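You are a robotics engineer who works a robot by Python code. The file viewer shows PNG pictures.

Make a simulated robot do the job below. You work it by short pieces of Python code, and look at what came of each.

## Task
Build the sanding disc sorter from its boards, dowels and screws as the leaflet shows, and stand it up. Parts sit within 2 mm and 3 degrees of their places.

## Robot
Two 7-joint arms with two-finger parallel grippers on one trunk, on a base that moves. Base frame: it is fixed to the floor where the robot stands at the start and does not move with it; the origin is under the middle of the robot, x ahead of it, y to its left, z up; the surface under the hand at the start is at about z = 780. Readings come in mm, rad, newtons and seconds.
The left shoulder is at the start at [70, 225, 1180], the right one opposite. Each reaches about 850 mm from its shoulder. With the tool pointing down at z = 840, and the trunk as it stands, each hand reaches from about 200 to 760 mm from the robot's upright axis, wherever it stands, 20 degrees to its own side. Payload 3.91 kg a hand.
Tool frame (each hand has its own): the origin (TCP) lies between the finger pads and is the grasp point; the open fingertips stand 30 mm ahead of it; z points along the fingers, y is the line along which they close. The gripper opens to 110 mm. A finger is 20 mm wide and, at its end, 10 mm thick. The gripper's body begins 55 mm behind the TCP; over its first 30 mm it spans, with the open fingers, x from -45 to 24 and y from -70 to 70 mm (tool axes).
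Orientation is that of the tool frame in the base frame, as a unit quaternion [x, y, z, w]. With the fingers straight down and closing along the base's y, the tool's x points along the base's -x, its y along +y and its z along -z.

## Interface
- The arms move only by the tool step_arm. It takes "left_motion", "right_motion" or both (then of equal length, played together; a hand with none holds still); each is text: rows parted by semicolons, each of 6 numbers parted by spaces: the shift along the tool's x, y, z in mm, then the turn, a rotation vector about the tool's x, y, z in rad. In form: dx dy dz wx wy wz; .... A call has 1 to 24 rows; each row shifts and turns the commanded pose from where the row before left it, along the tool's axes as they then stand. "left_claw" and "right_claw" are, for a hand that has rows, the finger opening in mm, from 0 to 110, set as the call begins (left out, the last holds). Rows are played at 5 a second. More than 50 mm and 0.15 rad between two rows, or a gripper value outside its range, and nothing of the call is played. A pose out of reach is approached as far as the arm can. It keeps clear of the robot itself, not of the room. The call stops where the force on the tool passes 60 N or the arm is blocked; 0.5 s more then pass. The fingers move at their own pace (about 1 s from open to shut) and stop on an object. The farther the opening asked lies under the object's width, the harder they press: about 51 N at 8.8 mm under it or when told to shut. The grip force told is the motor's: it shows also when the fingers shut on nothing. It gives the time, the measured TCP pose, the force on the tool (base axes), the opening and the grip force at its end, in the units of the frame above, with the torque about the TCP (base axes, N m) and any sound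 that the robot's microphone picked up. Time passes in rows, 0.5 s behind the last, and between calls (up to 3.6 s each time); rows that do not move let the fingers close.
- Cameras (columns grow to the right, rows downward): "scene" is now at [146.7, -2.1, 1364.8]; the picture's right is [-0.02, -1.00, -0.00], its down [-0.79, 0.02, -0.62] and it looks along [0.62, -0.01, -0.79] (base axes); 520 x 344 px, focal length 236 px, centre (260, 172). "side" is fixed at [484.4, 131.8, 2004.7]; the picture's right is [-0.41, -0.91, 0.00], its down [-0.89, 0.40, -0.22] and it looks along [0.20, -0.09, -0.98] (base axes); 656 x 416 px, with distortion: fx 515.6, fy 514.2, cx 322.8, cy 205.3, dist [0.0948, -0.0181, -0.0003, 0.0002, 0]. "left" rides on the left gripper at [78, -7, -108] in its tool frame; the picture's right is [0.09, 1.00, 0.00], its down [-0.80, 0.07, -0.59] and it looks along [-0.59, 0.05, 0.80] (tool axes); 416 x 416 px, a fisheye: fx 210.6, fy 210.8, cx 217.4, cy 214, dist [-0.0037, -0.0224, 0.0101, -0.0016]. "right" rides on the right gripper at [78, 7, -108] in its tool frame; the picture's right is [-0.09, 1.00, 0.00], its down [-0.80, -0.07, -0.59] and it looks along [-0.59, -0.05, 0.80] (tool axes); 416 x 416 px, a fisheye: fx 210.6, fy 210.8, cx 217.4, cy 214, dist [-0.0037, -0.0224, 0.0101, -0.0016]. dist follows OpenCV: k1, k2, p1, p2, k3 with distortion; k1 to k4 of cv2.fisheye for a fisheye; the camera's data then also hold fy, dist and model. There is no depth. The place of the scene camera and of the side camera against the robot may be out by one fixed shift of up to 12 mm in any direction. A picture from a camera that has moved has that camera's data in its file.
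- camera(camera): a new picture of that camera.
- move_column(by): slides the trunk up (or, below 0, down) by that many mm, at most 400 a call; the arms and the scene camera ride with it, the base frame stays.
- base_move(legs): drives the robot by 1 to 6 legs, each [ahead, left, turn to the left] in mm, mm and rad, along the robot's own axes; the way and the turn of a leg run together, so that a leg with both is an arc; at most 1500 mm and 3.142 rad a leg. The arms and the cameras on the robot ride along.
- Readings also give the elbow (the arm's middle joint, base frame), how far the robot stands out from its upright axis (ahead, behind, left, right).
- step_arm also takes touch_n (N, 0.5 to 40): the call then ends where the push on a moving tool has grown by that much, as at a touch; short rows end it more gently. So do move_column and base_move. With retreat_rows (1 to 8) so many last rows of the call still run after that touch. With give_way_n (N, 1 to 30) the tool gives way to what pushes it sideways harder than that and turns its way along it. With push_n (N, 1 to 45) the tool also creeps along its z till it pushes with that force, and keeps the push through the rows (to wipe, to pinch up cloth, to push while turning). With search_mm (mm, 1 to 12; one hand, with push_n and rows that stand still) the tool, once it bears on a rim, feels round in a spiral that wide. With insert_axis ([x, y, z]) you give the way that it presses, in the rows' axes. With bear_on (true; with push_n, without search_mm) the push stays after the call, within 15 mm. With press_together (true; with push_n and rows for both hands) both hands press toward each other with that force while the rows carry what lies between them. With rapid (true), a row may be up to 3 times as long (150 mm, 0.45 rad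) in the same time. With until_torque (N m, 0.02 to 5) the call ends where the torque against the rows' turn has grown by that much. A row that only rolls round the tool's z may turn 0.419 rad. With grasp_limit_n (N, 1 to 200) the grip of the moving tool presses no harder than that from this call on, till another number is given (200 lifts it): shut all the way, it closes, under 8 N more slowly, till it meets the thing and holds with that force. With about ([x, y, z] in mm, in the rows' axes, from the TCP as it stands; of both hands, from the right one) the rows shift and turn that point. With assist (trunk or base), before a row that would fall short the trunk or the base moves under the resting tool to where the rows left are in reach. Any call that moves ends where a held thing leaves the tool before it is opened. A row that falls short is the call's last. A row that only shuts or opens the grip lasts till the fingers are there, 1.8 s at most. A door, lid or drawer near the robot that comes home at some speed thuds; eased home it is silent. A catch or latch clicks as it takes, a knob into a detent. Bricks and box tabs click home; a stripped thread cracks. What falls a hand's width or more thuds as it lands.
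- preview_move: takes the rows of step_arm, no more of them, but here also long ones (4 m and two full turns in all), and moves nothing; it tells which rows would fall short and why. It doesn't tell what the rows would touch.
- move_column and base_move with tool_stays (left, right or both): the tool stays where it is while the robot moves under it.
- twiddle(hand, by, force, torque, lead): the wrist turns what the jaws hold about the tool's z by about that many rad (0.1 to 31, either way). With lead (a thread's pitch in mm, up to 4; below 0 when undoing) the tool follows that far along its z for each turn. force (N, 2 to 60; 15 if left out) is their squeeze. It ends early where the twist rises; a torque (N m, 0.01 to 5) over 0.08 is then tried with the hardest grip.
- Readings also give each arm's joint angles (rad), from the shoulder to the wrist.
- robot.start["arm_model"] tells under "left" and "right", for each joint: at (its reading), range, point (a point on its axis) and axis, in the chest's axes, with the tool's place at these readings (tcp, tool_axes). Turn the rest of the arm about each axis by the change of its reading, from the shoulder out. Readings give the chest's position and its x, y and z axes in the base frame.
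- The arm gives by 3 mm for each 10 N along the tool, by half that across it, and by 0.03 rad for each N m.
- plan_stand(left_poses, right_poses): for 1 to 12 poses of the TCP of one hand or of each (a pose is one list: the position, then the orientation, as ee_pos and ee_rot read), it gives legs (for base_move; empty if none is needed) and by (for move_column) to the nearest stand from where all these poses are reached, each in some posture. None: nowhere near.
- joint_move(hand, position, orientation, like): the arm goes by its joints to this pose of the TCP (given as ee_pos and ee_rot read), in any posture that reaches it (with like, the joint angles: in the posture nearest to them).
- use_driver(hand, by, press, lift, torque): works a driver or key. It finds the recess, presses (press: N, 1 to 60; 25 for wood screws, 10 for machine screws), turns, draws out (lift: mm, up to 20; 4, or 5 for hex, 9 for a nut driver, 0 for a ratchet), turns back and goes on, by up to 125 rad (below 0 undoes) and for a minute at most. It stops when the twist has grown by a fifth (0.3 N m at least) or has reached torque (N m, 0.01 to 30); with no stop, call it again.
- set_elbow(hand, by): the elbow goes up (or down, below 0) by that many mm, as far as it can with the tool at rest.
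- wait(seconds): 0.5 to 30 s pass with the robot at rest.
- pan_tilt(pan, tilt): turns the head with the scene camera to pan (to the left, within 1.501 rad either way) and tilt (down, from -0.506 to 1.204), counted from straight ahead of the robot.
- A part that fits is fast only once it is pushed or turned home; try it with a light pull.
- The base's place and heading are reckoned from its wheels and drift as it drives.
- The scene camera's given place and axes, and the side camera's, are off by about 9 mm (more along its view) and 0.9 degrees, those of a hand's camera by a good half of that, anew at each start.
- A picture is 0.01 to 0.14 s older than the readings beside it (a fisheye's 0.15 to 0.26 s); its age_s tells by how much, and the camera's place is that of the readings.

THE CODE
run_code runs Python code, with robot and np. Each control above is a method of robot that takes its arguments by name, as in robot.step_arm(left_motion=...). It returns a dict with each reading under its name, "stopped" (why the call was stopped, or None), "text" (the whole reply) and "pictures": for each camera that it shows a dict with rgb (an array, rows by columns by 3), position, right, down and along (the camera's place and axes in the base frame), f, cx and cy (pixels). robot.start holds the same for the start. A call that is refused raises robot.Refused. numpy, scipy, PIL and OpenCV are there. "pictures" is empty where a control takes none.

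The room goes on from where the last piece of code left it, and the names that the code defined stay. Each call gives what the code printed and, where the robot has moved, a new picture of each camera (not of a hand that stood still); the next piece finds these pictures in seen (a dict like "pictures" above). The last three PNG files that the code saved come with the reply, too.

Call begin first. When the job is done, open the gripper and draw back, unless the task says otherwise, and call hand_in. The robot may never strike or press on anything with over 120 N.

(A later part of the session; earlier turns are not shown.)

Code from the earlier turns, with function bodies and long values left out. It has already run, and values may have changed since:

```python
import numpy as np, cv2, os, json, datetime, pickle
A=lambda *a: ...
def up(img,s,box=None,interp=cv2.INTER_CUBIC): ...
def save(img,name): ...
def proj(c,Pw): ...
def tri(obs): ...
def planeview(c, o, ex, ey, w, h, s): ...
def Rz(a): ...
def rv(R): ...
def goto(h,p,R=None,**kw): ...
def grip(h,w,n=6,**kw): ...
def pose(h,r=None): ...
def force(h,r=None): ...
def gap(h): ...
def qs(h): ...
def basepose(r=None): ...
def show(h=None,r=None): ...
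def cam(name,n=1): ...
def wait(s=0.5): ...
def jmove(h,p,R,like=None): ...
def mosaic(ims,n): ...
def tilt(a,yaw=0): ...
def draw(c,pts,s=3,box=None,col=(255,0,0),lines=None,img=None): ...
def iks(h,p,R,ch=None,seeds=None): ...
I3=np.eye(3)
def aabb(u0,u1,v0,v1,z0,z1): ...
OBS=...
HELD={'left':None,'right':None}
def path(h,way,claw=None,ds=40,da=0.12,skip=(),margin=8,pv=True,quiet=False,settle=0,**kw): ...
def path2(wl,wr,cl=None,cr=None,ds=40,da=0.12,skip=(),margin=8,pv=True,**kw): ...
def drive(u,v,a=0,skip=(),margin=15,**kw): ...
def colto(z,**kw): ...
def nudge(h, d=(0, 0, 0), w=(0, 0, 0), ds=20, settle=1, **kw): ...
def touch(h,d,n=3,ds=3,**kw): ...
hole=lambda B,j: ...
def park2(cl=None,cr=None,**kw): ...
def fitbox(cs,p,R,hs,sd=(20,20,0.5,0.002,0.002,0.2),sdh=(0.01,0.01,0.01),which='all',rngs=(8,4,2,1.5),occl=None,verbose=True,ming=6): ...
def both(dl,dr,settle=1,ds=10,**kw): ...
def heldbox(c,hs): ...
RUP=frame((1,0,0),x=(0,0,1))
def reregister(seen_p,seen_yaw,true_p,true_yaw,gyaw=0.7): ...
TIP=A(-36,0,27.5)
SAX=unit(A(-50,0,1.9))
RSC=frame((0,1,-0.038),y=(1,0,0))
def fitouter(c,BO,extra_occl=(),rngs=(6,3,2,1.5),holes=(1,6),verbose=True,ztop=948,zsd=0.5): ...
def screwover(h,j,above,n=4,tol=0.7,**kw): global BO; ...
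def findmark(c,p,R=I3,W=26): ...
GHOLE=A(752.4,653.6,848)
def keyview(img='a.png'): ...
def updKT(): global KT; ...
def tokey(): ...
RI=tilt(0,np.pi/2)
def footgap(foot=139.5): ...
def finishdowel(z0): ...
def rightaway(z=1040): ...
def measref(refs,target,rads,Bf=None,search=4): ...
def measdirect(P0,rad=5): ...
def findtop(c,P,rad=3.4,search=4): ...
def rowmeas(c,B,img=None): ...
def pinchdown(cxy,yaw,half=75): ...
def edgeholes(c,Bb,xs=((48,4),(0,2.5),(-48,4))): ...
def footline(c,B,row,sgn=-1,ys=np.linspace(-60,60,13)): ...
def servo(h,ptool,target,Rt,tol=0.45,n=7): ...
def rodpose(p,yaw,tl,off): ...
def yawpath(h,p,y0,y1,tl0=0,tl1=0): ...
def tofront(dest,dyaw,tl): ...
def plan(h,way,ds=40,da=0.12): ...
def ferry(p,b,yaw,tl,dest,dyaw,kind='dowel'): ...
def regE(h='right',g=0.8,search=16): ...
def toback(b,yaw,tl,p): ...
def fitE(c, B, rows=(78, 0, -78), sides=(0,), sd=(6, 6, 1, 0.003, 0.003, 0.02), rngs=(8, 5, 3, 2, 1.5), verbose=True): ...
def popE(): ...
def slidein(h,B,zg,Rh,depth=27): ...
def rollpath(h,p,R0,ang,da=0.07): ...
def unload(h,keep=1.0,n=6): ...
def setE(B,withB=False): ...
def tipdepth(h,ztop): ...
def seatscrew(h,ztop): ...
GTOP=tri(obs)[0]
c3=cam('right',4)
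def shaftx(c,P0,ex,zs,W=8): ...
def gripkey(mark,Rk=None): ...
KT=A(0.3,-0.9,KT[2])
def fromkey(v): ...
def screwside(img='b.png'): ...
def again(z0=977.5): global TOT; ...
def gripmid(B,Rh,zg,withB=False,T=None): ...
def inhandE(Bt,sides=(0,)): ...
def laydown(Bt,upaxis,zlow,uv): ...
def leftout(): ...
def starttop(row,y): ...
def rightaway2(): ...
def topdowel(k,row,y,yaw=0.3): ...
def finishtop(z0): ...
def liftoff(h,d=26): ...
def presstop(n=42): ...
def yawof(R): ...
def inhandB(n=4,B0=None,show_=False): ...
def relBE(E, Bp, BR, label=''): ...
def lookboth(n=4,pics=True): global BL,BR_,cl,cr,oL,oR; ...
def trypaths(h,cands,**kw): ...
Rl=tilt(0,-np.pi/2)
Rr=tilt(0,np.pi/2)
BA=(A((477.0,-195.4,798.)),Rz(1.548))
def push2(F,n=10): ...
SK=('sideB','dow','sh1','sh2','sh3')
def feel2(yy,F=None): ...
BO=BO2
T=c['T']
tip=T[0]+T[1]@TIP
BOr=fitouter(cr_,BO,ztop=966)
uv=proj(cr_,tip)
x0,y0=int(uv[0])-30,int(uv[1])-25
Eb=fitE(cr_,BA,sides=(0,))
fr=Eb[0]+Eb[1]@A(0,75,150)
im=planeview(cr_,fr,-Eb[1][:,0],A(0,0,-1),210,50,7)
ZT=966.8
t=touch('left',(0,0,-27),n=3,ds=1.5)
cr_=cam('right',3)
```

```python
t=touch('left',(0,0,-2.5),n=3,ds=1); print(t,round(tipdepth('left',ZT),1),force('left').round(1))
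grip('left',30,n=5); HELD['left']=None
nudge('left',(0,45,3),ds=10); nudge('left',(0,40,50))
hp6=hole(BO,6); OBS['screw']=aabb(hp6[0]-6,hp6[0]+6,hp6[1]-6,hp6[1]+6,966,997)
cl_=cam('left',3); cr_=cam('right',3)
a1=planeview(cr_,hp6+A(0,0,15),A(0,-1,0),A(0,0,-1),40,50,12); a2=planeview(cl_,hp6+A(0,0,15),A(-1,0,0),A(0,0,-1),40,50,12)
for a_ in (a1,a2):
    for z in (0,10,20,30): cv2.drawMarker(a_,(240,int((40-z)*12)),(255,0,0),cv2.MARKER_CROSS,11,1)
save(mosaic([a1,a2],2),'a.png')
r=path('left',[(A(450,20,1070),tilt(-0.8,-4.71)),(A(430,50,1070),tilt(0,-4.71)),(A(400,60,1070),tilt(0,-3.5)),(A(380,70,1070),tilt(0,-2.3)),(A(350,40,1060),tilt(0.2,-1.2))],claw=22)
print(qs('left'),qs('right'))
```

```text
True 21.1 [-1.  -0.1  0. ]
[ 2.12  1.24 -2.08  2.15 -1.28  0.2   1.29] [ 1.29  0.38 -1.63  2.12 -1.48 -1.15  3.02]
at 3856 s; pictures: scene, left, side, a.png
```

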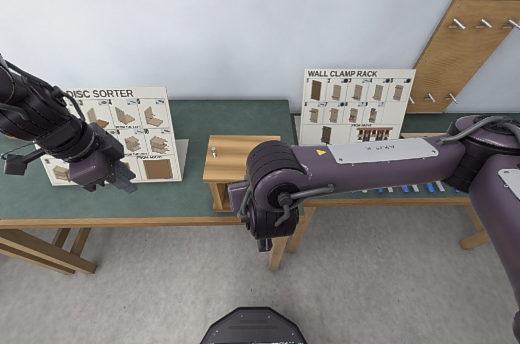

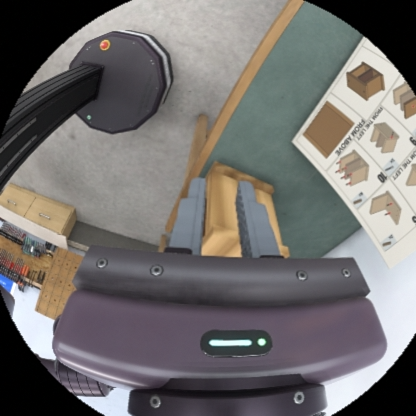

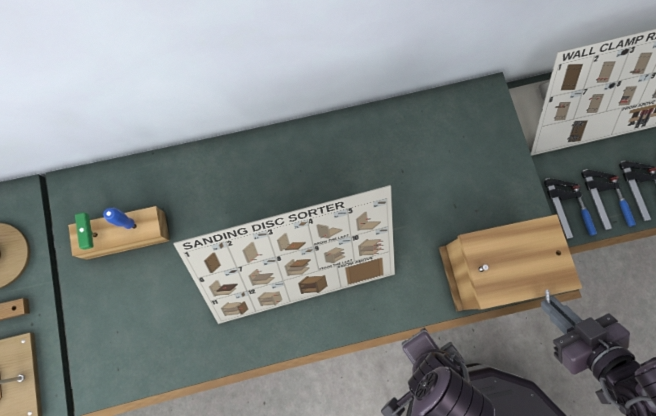

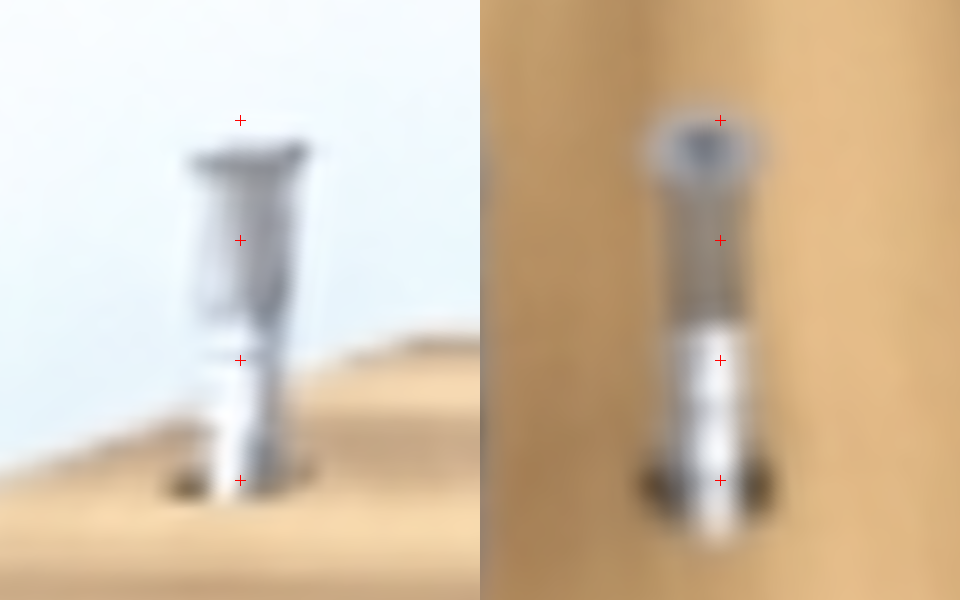

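```python
r=path('right',[(A(350,-330,1050),tilt(0.5,0.7)),(A(370,-440,1060),tilt(0.1,1.6)),(A(400,-460,1050),tilt(0,2.8)),(A(435,-460,1040),tilt(0,3.8)),(A(455,-425,1048),tilt(-0.2,4.71)),(A(465,-375,1048),tilt(-0.9,4.71)),(A(475,-338,1038),RSC)],da=0.12)
print(qs('right').round(2),gap('right'))
tp=hole(BO,1)+A(0,0,22)-RSC@TIP
r=goto('right',tp,RSC,settle=2,margin=4)
c=cam('right',3)
BO2=fitouter(c,BO,ztop=966.7,rngs=(10,6,3,2,1.5)); print(hole(BO2,1))
BO=BO2
c=screwover('right',1,5,ztop=966.7)
r=path('left',[(A(350,-80,1050),tilt(0.6,-0.6)),(A(368,-178,1008),tilt(0.85,-0.2))],settle=2)
cl_=cam('left',4); c=cam('right',3); T=c['T']; tip=T[0]+T[1]@TIP
BOl=fitouter(cl_,BO,ztop=966.7); print(hole(BOl,1),hole(BO,1),tip)
uv=proj(cl_,tip); x0,y0=int(uv[0])-40,int(uv[1])-35
save(mosaic([draw(c,[hole(BO,1),tip],8,(185,165,265,255)),draw(cl_,[hole(BOl,1),tip,tip-T[1]@SAX*50],8,(x0,y0,x0+80,y0+90))],2),'a.png')
```

```text
[ 1.14  0.91 -1.63  1.38 -0.01  1.1  -2.07] 5.6
box [ 477.54 -195.09  957.81] turn [0.0006, -0.0001, -0.0003] size [200. 150.  18.] n 66 med px 0.06 inl 0.94
[ 476.17 -273.08  966.77]
 off [  0.58  -0.03 -17.11] [0.008, -0.004, -0.0] ztop 966.8
 off [-1.09 -0.3  -0.3 ] [-0.001, 0.004, 0.0] ztop 967.1
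 off [-0.37  0.12 -0.44] [0.0, 0.005, 0.0] ztop 966.6
box [ 477.8  -195.74  956.67] turn [0.0068, -0.0006, -0.009] size [200. 150.  18.] n 102 med px 0.14 inl 0.95
[ 475.76 -273.73  965.57] [ 475.   -273.26  966.54] [ 475.83 -274.38  971.76]
at 3875 s; pictures: scene, right, left, side, a.png
```

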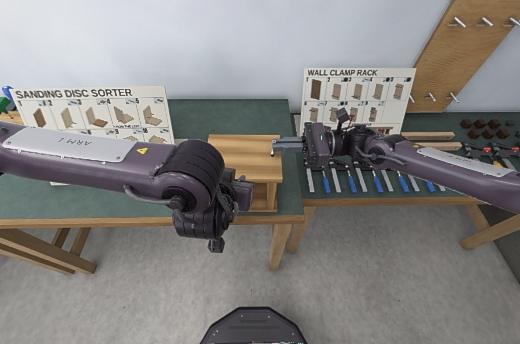

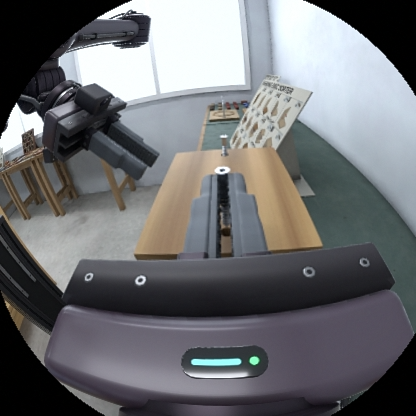

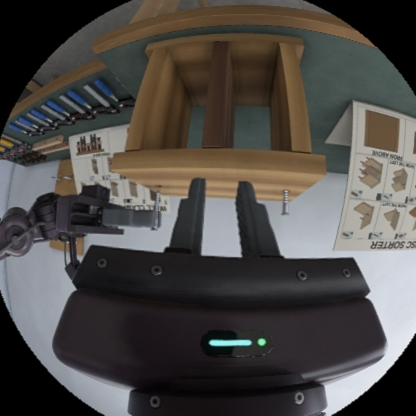

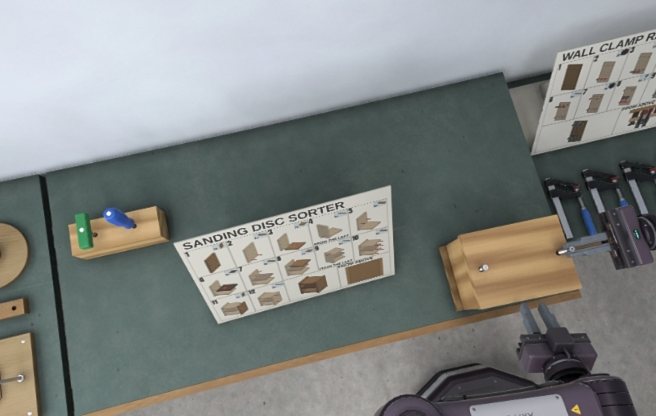

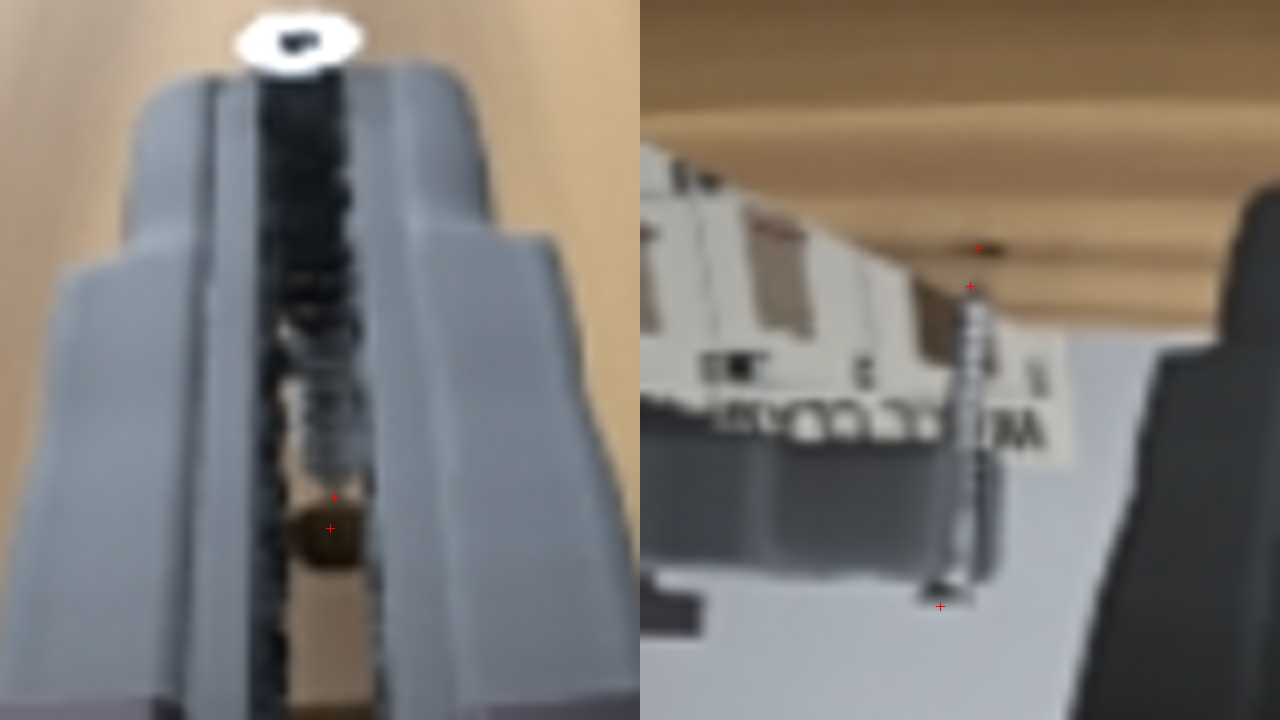

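```python
t=touch('right',(0,0,-27),n=3,ds=1.5); print(t,round(tipdepth('right',ZT),1),force('right').round(1))
d=seatscrew('right',ZT); print(d)
cl_=cam('left',3); save(up(cl_['rgb'],8,(x0,y0,x0+80,y0+90)),'a.png')
```

```text
True 22.1 [-1.3 -1.  -0.5]
22.067963097431402
at 3879 s; pictures: scene, right, side, a.png
```

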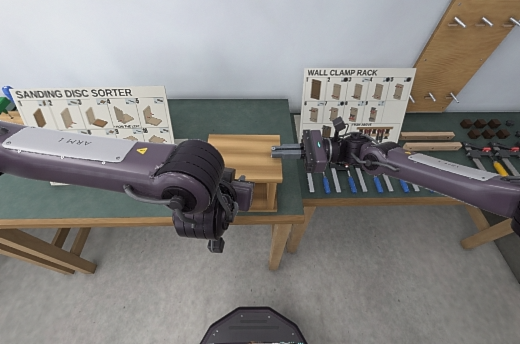

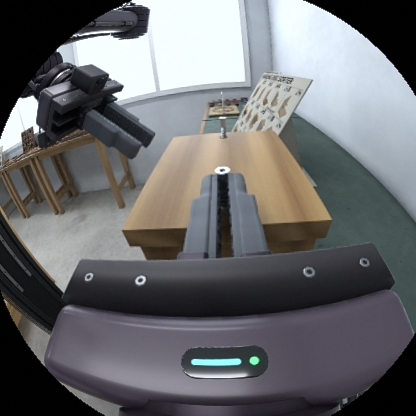

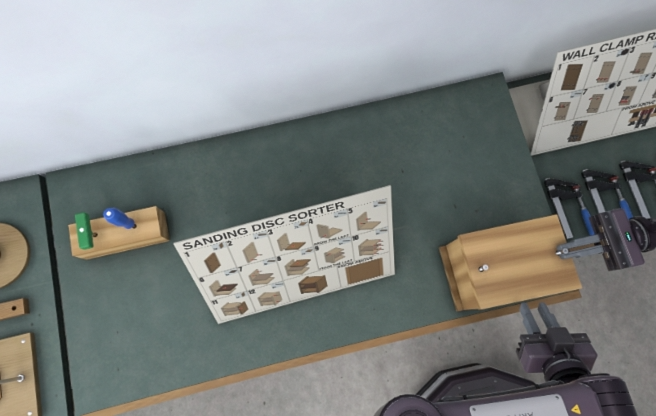

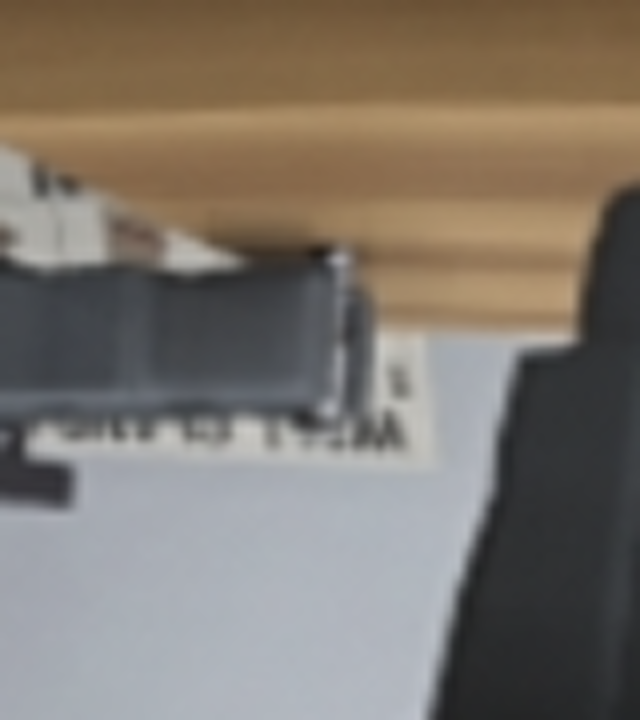

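```python
grip('right',30,n=5); HELD['right']=None
nudge('right',(0,-45,3),ds=10); nudge('right',(0,-40,50))
hp1=hole(BO,1); OBS['screw2']=aabb(hp1[0]-6,hp1[0]+6,hp1[1]-6,hp1[1]+6,966,997)
r=path('right',[(A(450,-410,1070),tilt(-0.8,4.71)),(A(430,-440,1070),tilt(0,4.71)),(A(400,-450,1070),tilt(0,3.5)),(A(380,-450,1070),tilt(0,2.3)),(A(380,-330,1060),Rr)],claw=0)
r=path('left',[(A(350,-100,1050),tilt(0.5,-0.7)),(A(380,-70,1060),Rl)],claw=0)
colto(1330)
print(qs('left'),qs('right'))
BA=(A((477.2,-195.7,798.)),Rz(1.549)); setE(BA,True)
def feel2(yy,F=None,xx=78,n=10):
    pl=BA[0]+BA[1]@A((xx,yy,0)); pr=BA[0]+BA[1]@A((-xx,yy,0))
    path2([(A((pl[0],pl[1],1040)),Rl),(A((pl[0],pl[1],1006)),Rl)],[(A((pr[0],pr[1],1040)),Rr),(A((pr[0],pr[1],1006)),Rr)],cl=0,cr=0,skip=SK)
    wait(0.5)
    tl_=touch('left',(0,0,-13),3,ds=1.0); zl=pose('left')[0][2]-30
    tr_=touch('right',(0,0,-13),3,ds=1.0); zr=pose('right')[0][2]-30
    print('y',yy,tl_,round(zl,1),tr_,round(zr,1))
    if F:
        for f_ in F: push2(f_,n)
    both((0,0,39),(0,0,39),ds=13)
feel2(52,(30,42))
```

```text
[ 2.07  0.65 -2.04  1.97 -1.27  0.29  1.29] [ 2.05  0.52 -2.01  1.92 -1.24  0.31  1.34]
y 52 True 965.9 True 966.8
   >> stops so far: 2, the hardest at 79 N
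30 tips 966.5 965.5 F [-2.  3. 30.] [-2. -4. 29.] None | None
   >> stops so far: 2, the hardest at 79 N
42 tips 966.0 965.1 F [ 1.  5. 40.] [-1. -6. 41.] None | None
at 3914 s; pictures: scene, right, left, side
```

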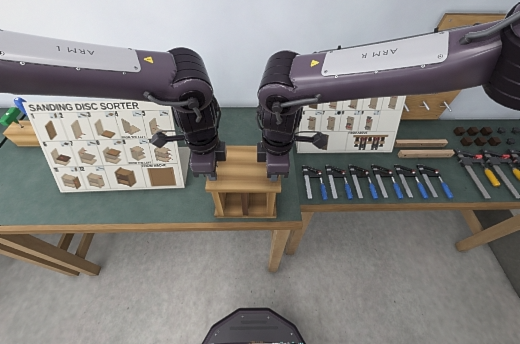

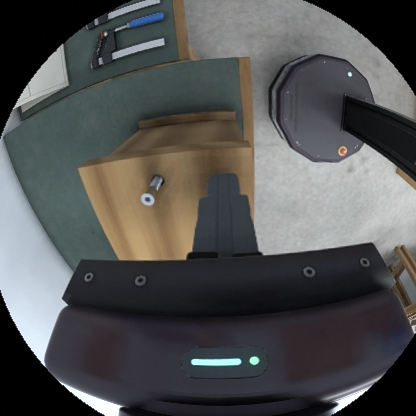

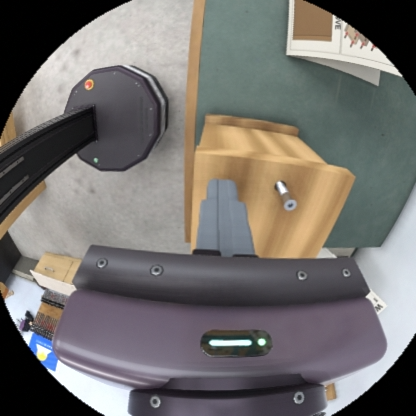

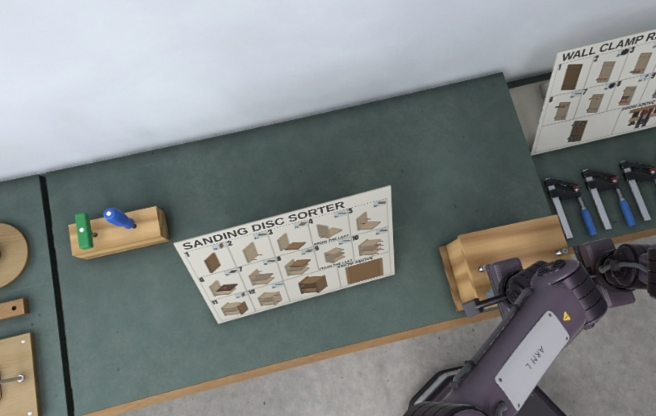

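```python
path('left',[(A(400,-60,1070),Rl),(A(340,40,1070),tilt(0.2,-1.0))],claw=22)
path('right',[(A(380,-290,1060),Rr),(A(350,-260,1040),tilt(0.5,0.7)),(A(366,-200,1008),tilt(0.85,0.2))],claw=90,settle=2)
def frontgap(h,name='b.png'):
    c=cam(h,5)
    Bo=fitouter(c,BO,ztop=966.3)
    Eb=fitE(c,BA,sides=(0,))
    fr=Eb[0]+Eb[1]@A(0,75,150)
    im=planeview(c,fr,-Eb[1][:,0],A(0,0,-1),210,50,7)
    save(im,name)
    print('B top centre in E',Eb[1].T@(Bo[0]-Eb[0]),'tilt',rv(Eb[1].T@Bo[1]).round(4).tolist())
    return c,Eb,Bo
c,Eb,Bo=frontgap('right')
```

```text
box [ 478.53 -196.5   957.8 ] turn [-0.0014, -0.0011, 0.0003] size [200. 150.  18.] n 100 med px 0.12 inl 0.99
E [ 478.58 -196.22  799.19] turn [-0.0025, -0.0002, 0.0013] n 287 med 0.2 inl 0.76
B top centre in E [ -0.26  -0.38 167.61] tilt [0.002, -0.0017, 0.0027]
at 3921 s; pictures: scene, right, left, side, b.png
```

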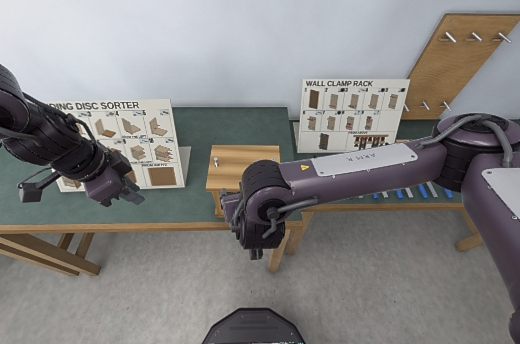

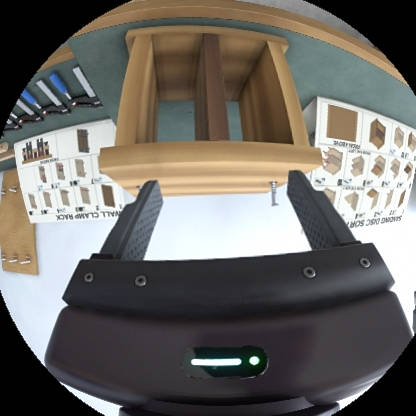

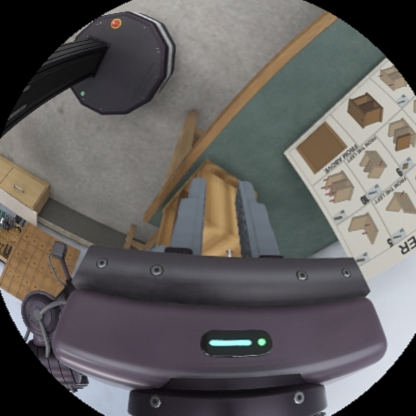

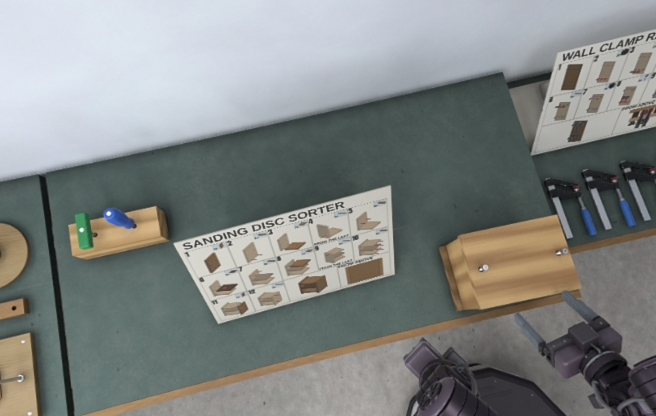

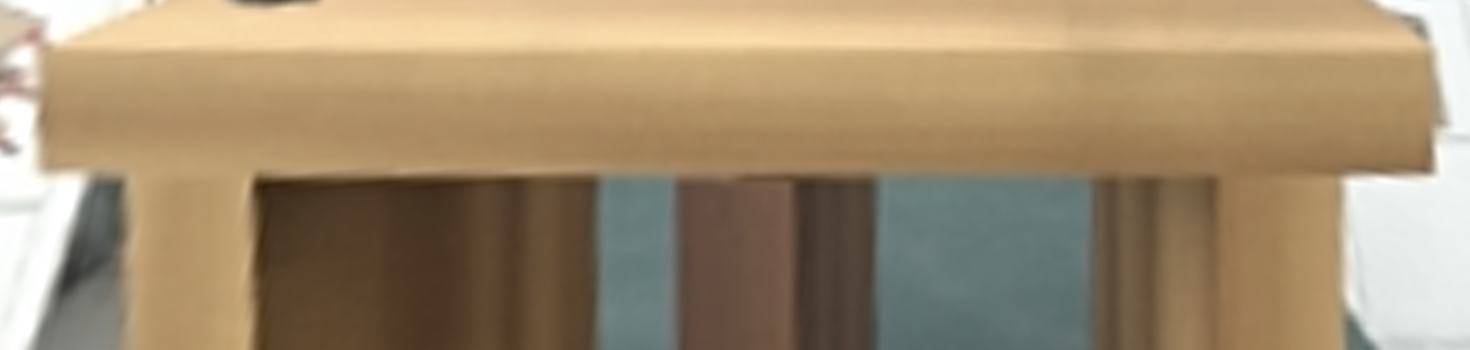

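```python
r=path('right',[(A(340,-330,1060),tilt(0.6,0.6))],claw=22)
park2(22,22); print(qs('left').round(2),qs('right').round(2))
r=colto(1320)
r=drive(-130,-215,0)
tokey()
r=path('right',[(A(560,560,1080),tilt(0.2,1.2)),(A(600,645,1030),RI)],claw=104,settle=2)
c=cam('right',3); print(GTOP,GHOLE,OBS['block'])
im=planeview(c,A(750,654,915.4),A(0,-1,0),A(-1,0,0),160,120,5)
cv2.drawMarker(im,(400,300),(255,0,0),cv2.MARKER_CROSS,15,1); save(im,'a.png')
show()
```

```text
[ 2.08  1.67 -2.07  2.15 -1.17  0.28  1.56] [ 1.69  1.64 -1.71  2.15 -1.12  0.29  1.58]
[750.21 652.55 914.71] [752.4 653.6 848. ] (array([751.5, 609.5, 814. ]), array([[1., 0., 0.],
       [0., 1., 0.],
       [0., 0., 1.]]), array([38.5, 97.5, 34. ]))
left p [ 413.82 1145.37 1082.1 ] z [0.315, -0.394, -0.863] y [0.347, 0.895, -0.282] F [ 0.4 -0.1  0.1] M [ 0.01  0.01 -0.01] gap 22.0 0.0 q [ 2.09  1.67 -2.08  2.15 -1.18  0.28  1.56]
right p [ 600.    646.23 1029.1 ] z [0.003, 0.0, -1.0] y [-1.0, 0.003, -0.003] F [-0.9  1.1 -1.1] M [0.   0.   0.01] gap 104.0 0.1 q [ 1.89  0.85 -2.05  1.93 -1.27  0.1   1.29]
base [112.711, 748.432, 0.251] chest z 1318.2 t 3939.7
at 3940 s; pictures: scene, right, left, side, a.png
```

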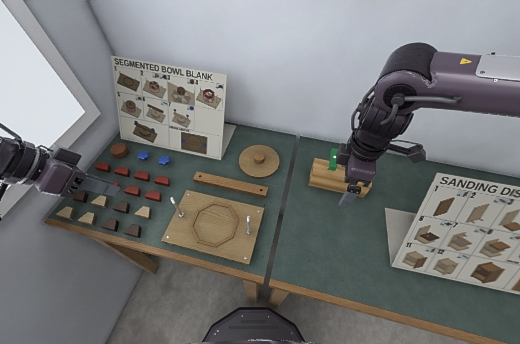

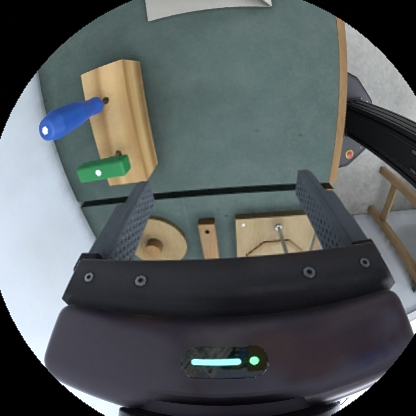

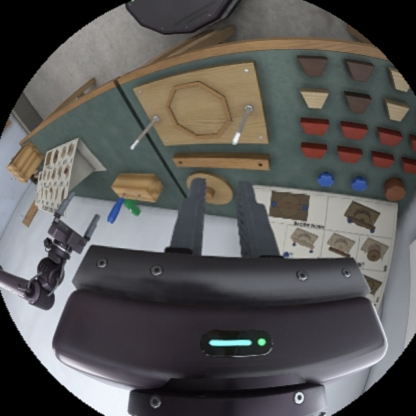

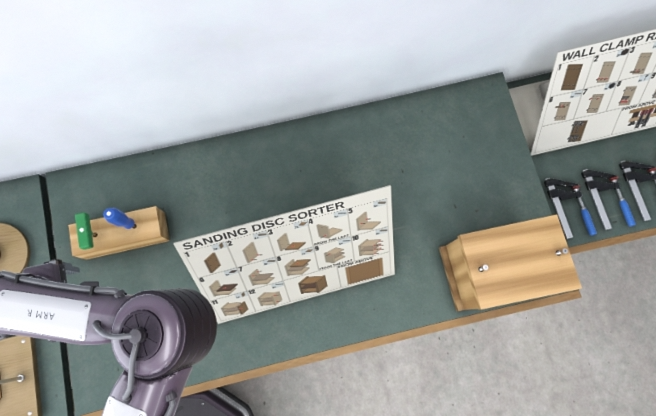

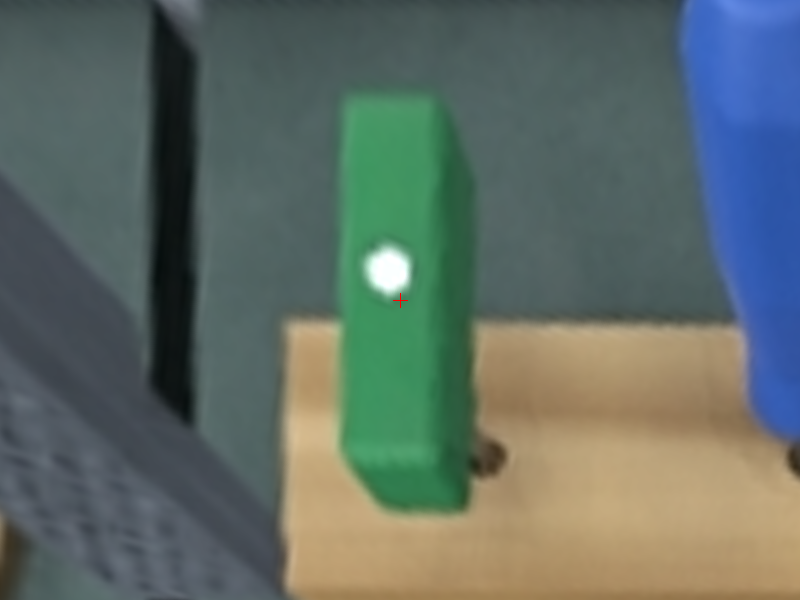

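```python
obs=[]; m=A(756,656.5,915.4)
for p in (A(700,652,1010),A(754,656,978)):
    r=goto('right',p,RI,settle=2)
    c=cam('right',3); m,sz=findmark(c,m); obs.append((c,proj(c,m))); print(m,sz)
print(tri(obs))
bb=fitbox([obs[0][0]],OBS['block'][0]+A(5,2,0),I3,OBS['block'][2],sd=(8,8,0.5,0.002,0.002,0.03),sdh=(2,2,0.3),rngs=(8,5,3,2))
c=obs[1][0]
im1=planeview(c,m,A(1,0,0),A(0,-1,0),100,50,8)
im2=planeview(c,A(m[0],m[1],880),A(1,0,0),A(0,0,-1),100,90,8)
for z in (848,880,915.4): cv2.drawMarker(im2,(400,int((925-z)*8)),(255,0,0),cv2.MARKER_CROSS,15,1)
cv2.line(im1,(0,200),(800,200),(255,0,0),1); cv2.line(im1,(400,0),(400,400),(255,0,0),1)
save(np.vstack([im1,im2]),'a.png')
```

```text
[757.51 656.18 915.4 ] 7.568818
[756.01 656.34 915.4 ] 7.5912256
(array([755.79, 653.95, 920.89]), [0.06325225976768896, 0.07667505250654914])
box [757.92 614.18 813.98] turn [-0.0, -0.0781, -0.0101] size [ 74.43 191.04  67.99] n 101 med px 0.15 inl 0.81
at 3942 s; pictures: scene, right, side, a.png
```

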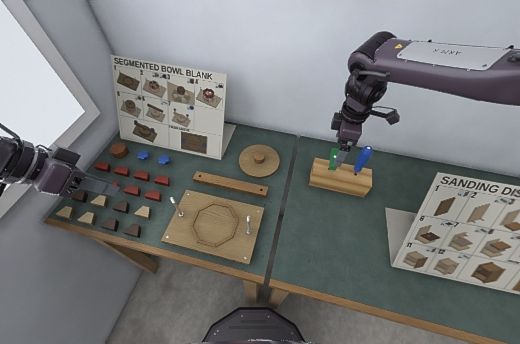

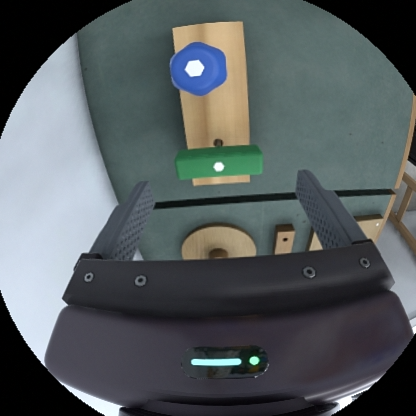

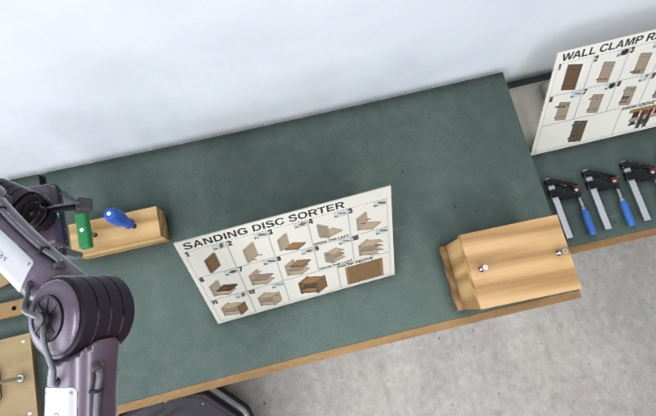

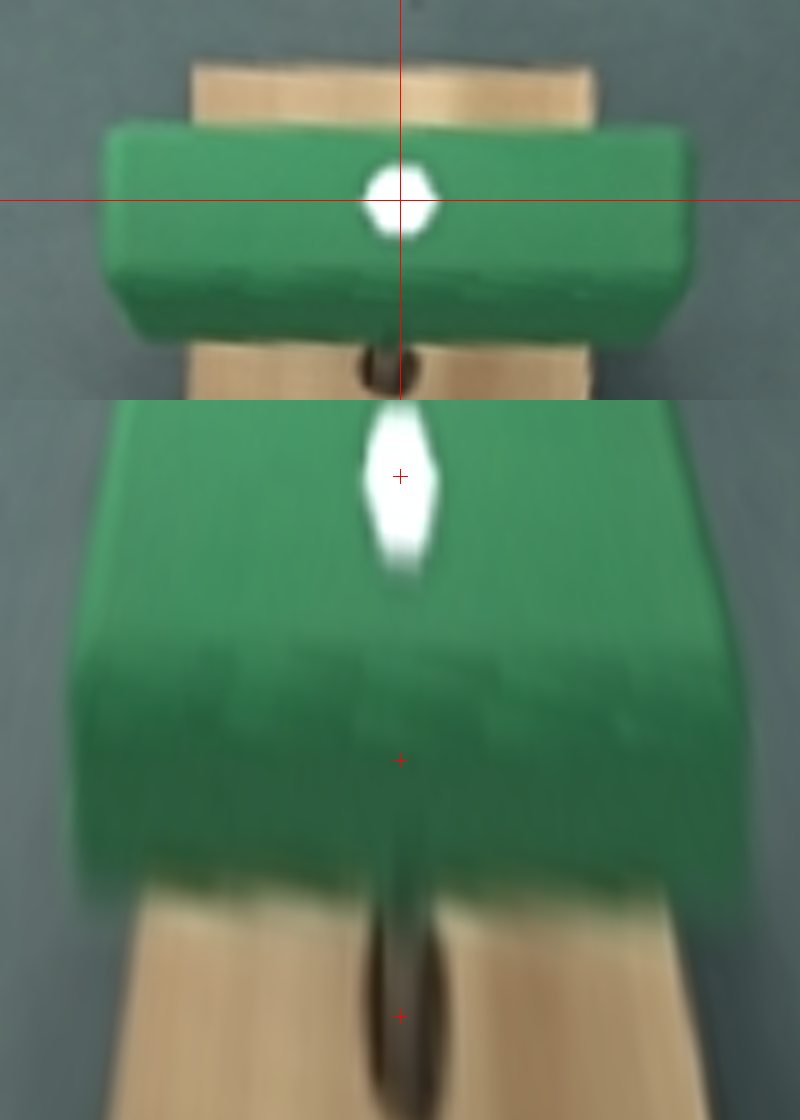

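```python
m=A(755.8,654,920)
for p,R_ in ((A(690,700,985),RI),(A(740,720,985),RI),(A(690,650,975),tilt(0.3,0.8))):
    r=goto('right',p,R_,settle=2)
    c=cam('right',3); mm_,sz=findmark(c,m); obs.append((c,proj(c,mm_))); print(mm_,sz)
print(tri(obs)); print(tri(obs[1:]))
r=path('right',[(A(668,657,938),tilt(0.55,0.0))],settle=2)
c3=cam('right',4)
mk=tri(obs)[0]
im2=planeview(c3,A(mk[0],mk[1],880),A(0,-1,0),A(0,0,-1),50,100,9)
for z in (848,870,890,915.4): cv2.drawMarker(im2,(225,int((930-z)*9)),(255,0,0),cv2.MARKER_CROSS,15,1)
save(im2,'a.png')
print(shaftx(c3,A(mk[0],mk[1],0),(0,1,0),[853,858,863,868,873,878]).round(2))
```

```text
[754.21 655.58 920.  ] 7.265817
[755.84 654.36 920.  ] 7.398182
Traceback (most recent call last):
  File "code284", line 3, in <module>
    r=goto('right',p,R_,settle=2)
Unsafe: right too near: {'fing-blue': 7.6}
at 3946 s; pictures: scene, right, side
```

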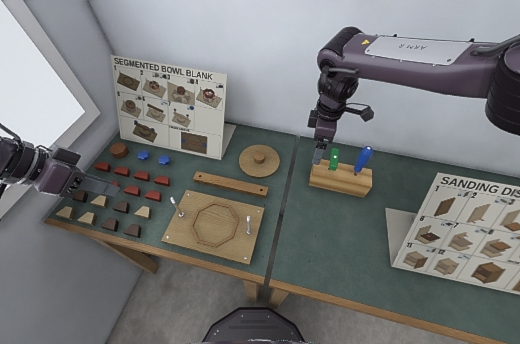

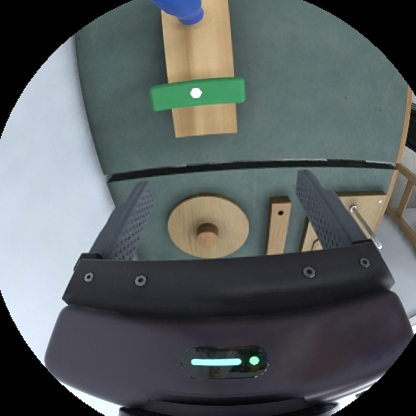

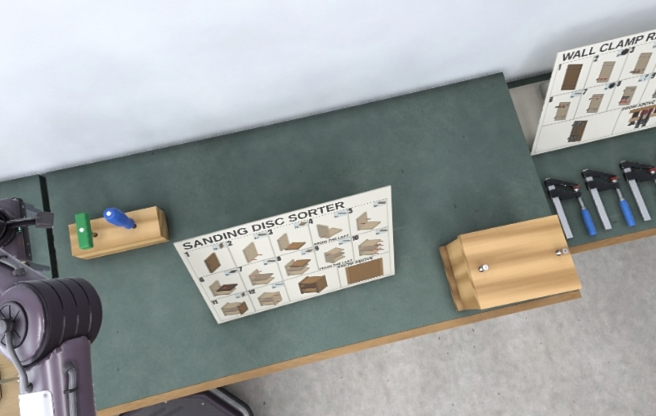

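```python
print(tri(obs)); print(tri(obs[1:])); print(tri([obs[1],obs[3]]))
mk=tri(obs)[0]
r=path('right',[(A(690,680,1010),RI),(A(675,660,1000),tilt(0.3,0.8)),(A(665,657,938),tilt(0.55,0.0))],settle=2)
c3=cam('right',4)
mm_,sz=findmark(c3,mk); obs.append((c3,proj(c3,mm_))); print(mm_,sz); print(tri(obs)); mk=tri(obs)[0]
im2=planeview(c3,A(mk[0],mk[1],880),A(0,-1,0),A(0,0,-1),50,100,9)
for z in (848,870,890,915.4): cv2.drawMarker(im2,(225,int((930-z)*9)),(255,0,0),cv2.MARKER_CROSS,15,1)
save(im2,'a.png')
print(shaftx(c3,A(mk[0],mk[1],0),(0,1,0),[853,858,863,868,873,878]).round(2))
```

```text
(array([755.96, 655.21, 917.85]), [0.7579631949215692, 0.07471159848712197, 1.3212909380860693, 0.923398573826342])
(array([755.8 , 655.35, 917.25]), [0.22653939709508275, 0.9897846830937308, 1.1347421057882017])
(array([755.84, 654.36, 919.84]), [0.02472398695884592, 0.02691732841885539])
[750.18 656.56 917.85] 7.8752403
(array([756.33, 655.82, 916.  ]), [0.9379278361093286, 0.5021786994183417, 0.7794988399478754, 1.5318891591065338, 0.5648630543978774])
[ 0.87 -0.4   0.65  0.48  0.15 -0.26]
at 3950 s; pictures: scene, right, side, a.png
```

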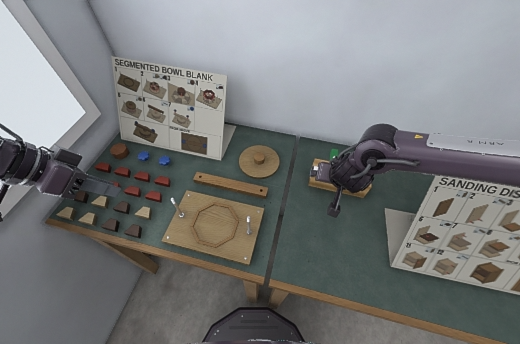

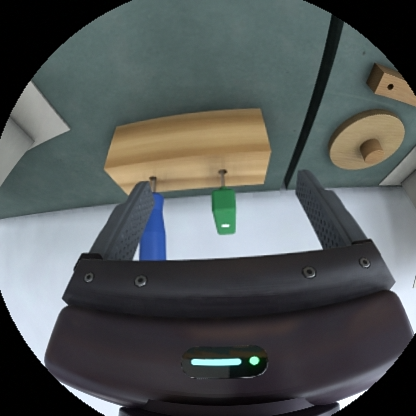

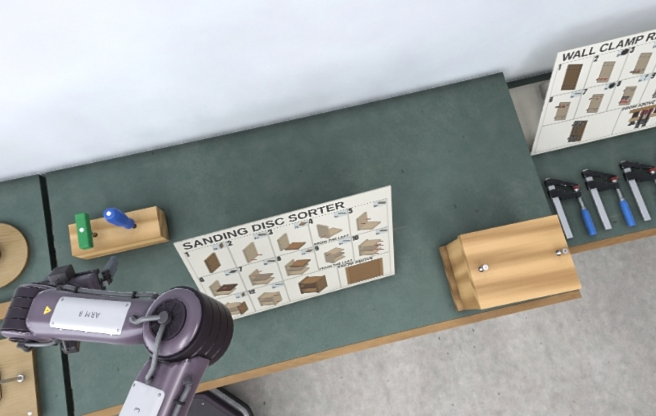

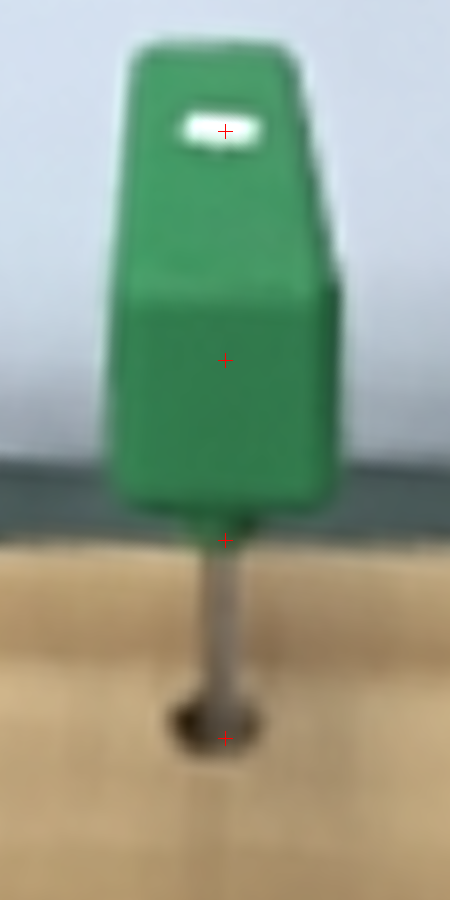

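```python
reregister(A(756.2,656.3,0),0,A(750.4,653.6,0),0,0)
gripkey(A(750.4,653.6,915.5))
t=touch('right',(0,0,45),n=6); t=touch('right',(0,0,45),n=6); print(t,gap('right'))
nudge('right',(0,0,25))
keyview(); updKT(); print(KT)
```

```text
frame shift [-5.8 -2.7  0. ] 0
centred 0 [-0.22  0.25 50.  ] [0.005, -0.004, 1.0]
False [750.65 655.58 897.9 ]
mark [  0.49   1.83 -17.6 ]
mark [ -0.47   0.37 -16.7 ]
75.1 [ 0.7  0.2 -0.8] [ -0.3    0.31 -16.81]
False 75.1
mark (array([ -1.34,   0.25, -15.7 ]), np.float32(5.4257164))
[  0.3   -0.9  113.21]
at 3970 s; pictures: scene, right, side, a.png
```

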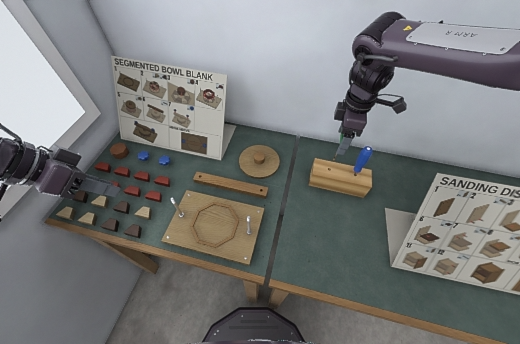

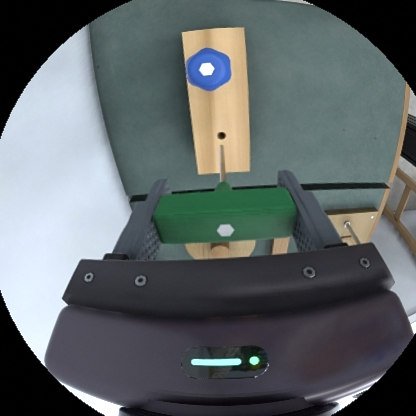

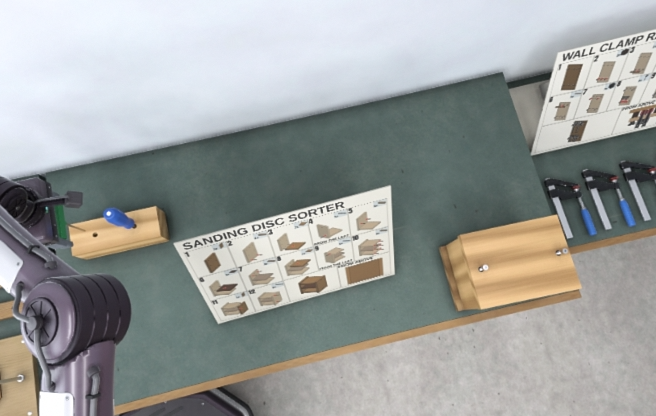

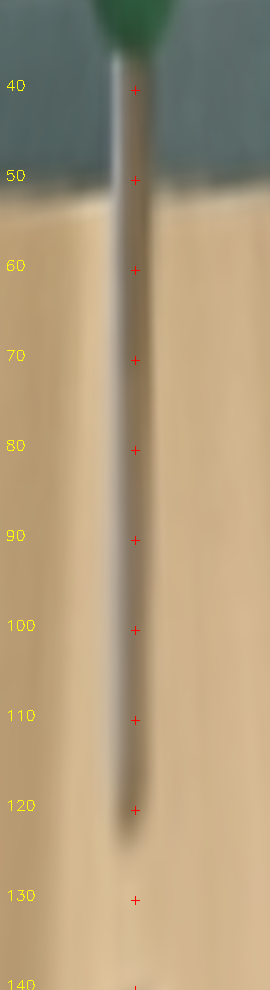

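```python
KT=A(0.9,-0.8,KT[2])
HELD['right']=heldbox((0,0,60),(4,4,55))
fromkey(-235)
r=drive(-400,-260,0)
r=colto(1290)
b=basepose(); pL=A(b[0]+560,b[1]+70,910)
print([(s[0].round(2).tolist(),s[1]) for s in iks('left',pL,RUP)])
r=jmove('left',pL,RUP,like=[0.8,0.45,-1.8,1.3,1.1,-0.64,-2.1]); show()
goto('right',A(b[0]+470,b[1]-170,1135),RI)
r=drive(-230,-260,0)
r=goto('left',A(335,-196,873),RUP,settle=2,claw=44)
cl_=cam('left',3); Bq=fitE(cl_,BA,sides=(0,1),sd=(12,12,1,0.003,0.003,0.03),rngs=(16,12,8,5,3,2,1.5))
save(draw(cl_,None,3,(60,20,380,280),lines=fitE.lines),'a.png'); show()
```

```text
[([0.53, 0.35, -1.58, 1.32, 1.26, -0.43, -2.46], 0.21)]
left p [ 160.98 -195.02  910.  ] z [1.0, 0.001, 0.001] y [0.001, -1.0, -0.003] F [ 0.2 -0.1  0.8] M [0. 0. 0.] gap 22.0 0.0 q [ 0.44  0.35 -1.46  1.36  1.21 -0.34 -2.54]
right p [  72.69 -459.45 1098.9 ] z [0.001, 0.002, -1.0] y [-1.0, -0.015, -0.001] F [-0.8 -0.3 -0.3] M [ 0.03 -0.   -0.01] gap 75.1 50.6 q [ 2.19  0.71 -2.12  1.88 -1.31  0.39  1.09]
base [-398.84, -264.733, 0.006] chest z 1289.0 t 3991.1
E [ 469.56 -195.02  797.11] turn [-0.0027, -0.005, -0.0043] n 217 med 0.14 inl 0.96
left p [ 334.05 -196.86  873.5 ] z [1.0, -0.0, 0.002] y [-0.0, -1.0, -0.005] F [ 0.5 -0.2  0.3] M [ 0.02 -0.03 -0.01] gap 44.0 0.0 q [ 0.42  0.26 -1.45  1.17  1.2  -0.27 -2.45]
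right p [ 239.03 -428.38 1134.1 ] z [0.005, 0.004, -1.0] y [-1.0, 0.002, -0.005] F [-0.6  0.2 -1. ] M [ 0.01 -0.01  0.03] gap 75.1 51.3 q [ 2.29  0.62 -2.14  1.88 -1.29  0.51  1.17]
base [-229.686, -260.825, 0.004] chest z 1288.9 t 3995.8
at 3996 s; pictures: scene, right, left, side, a.png
```

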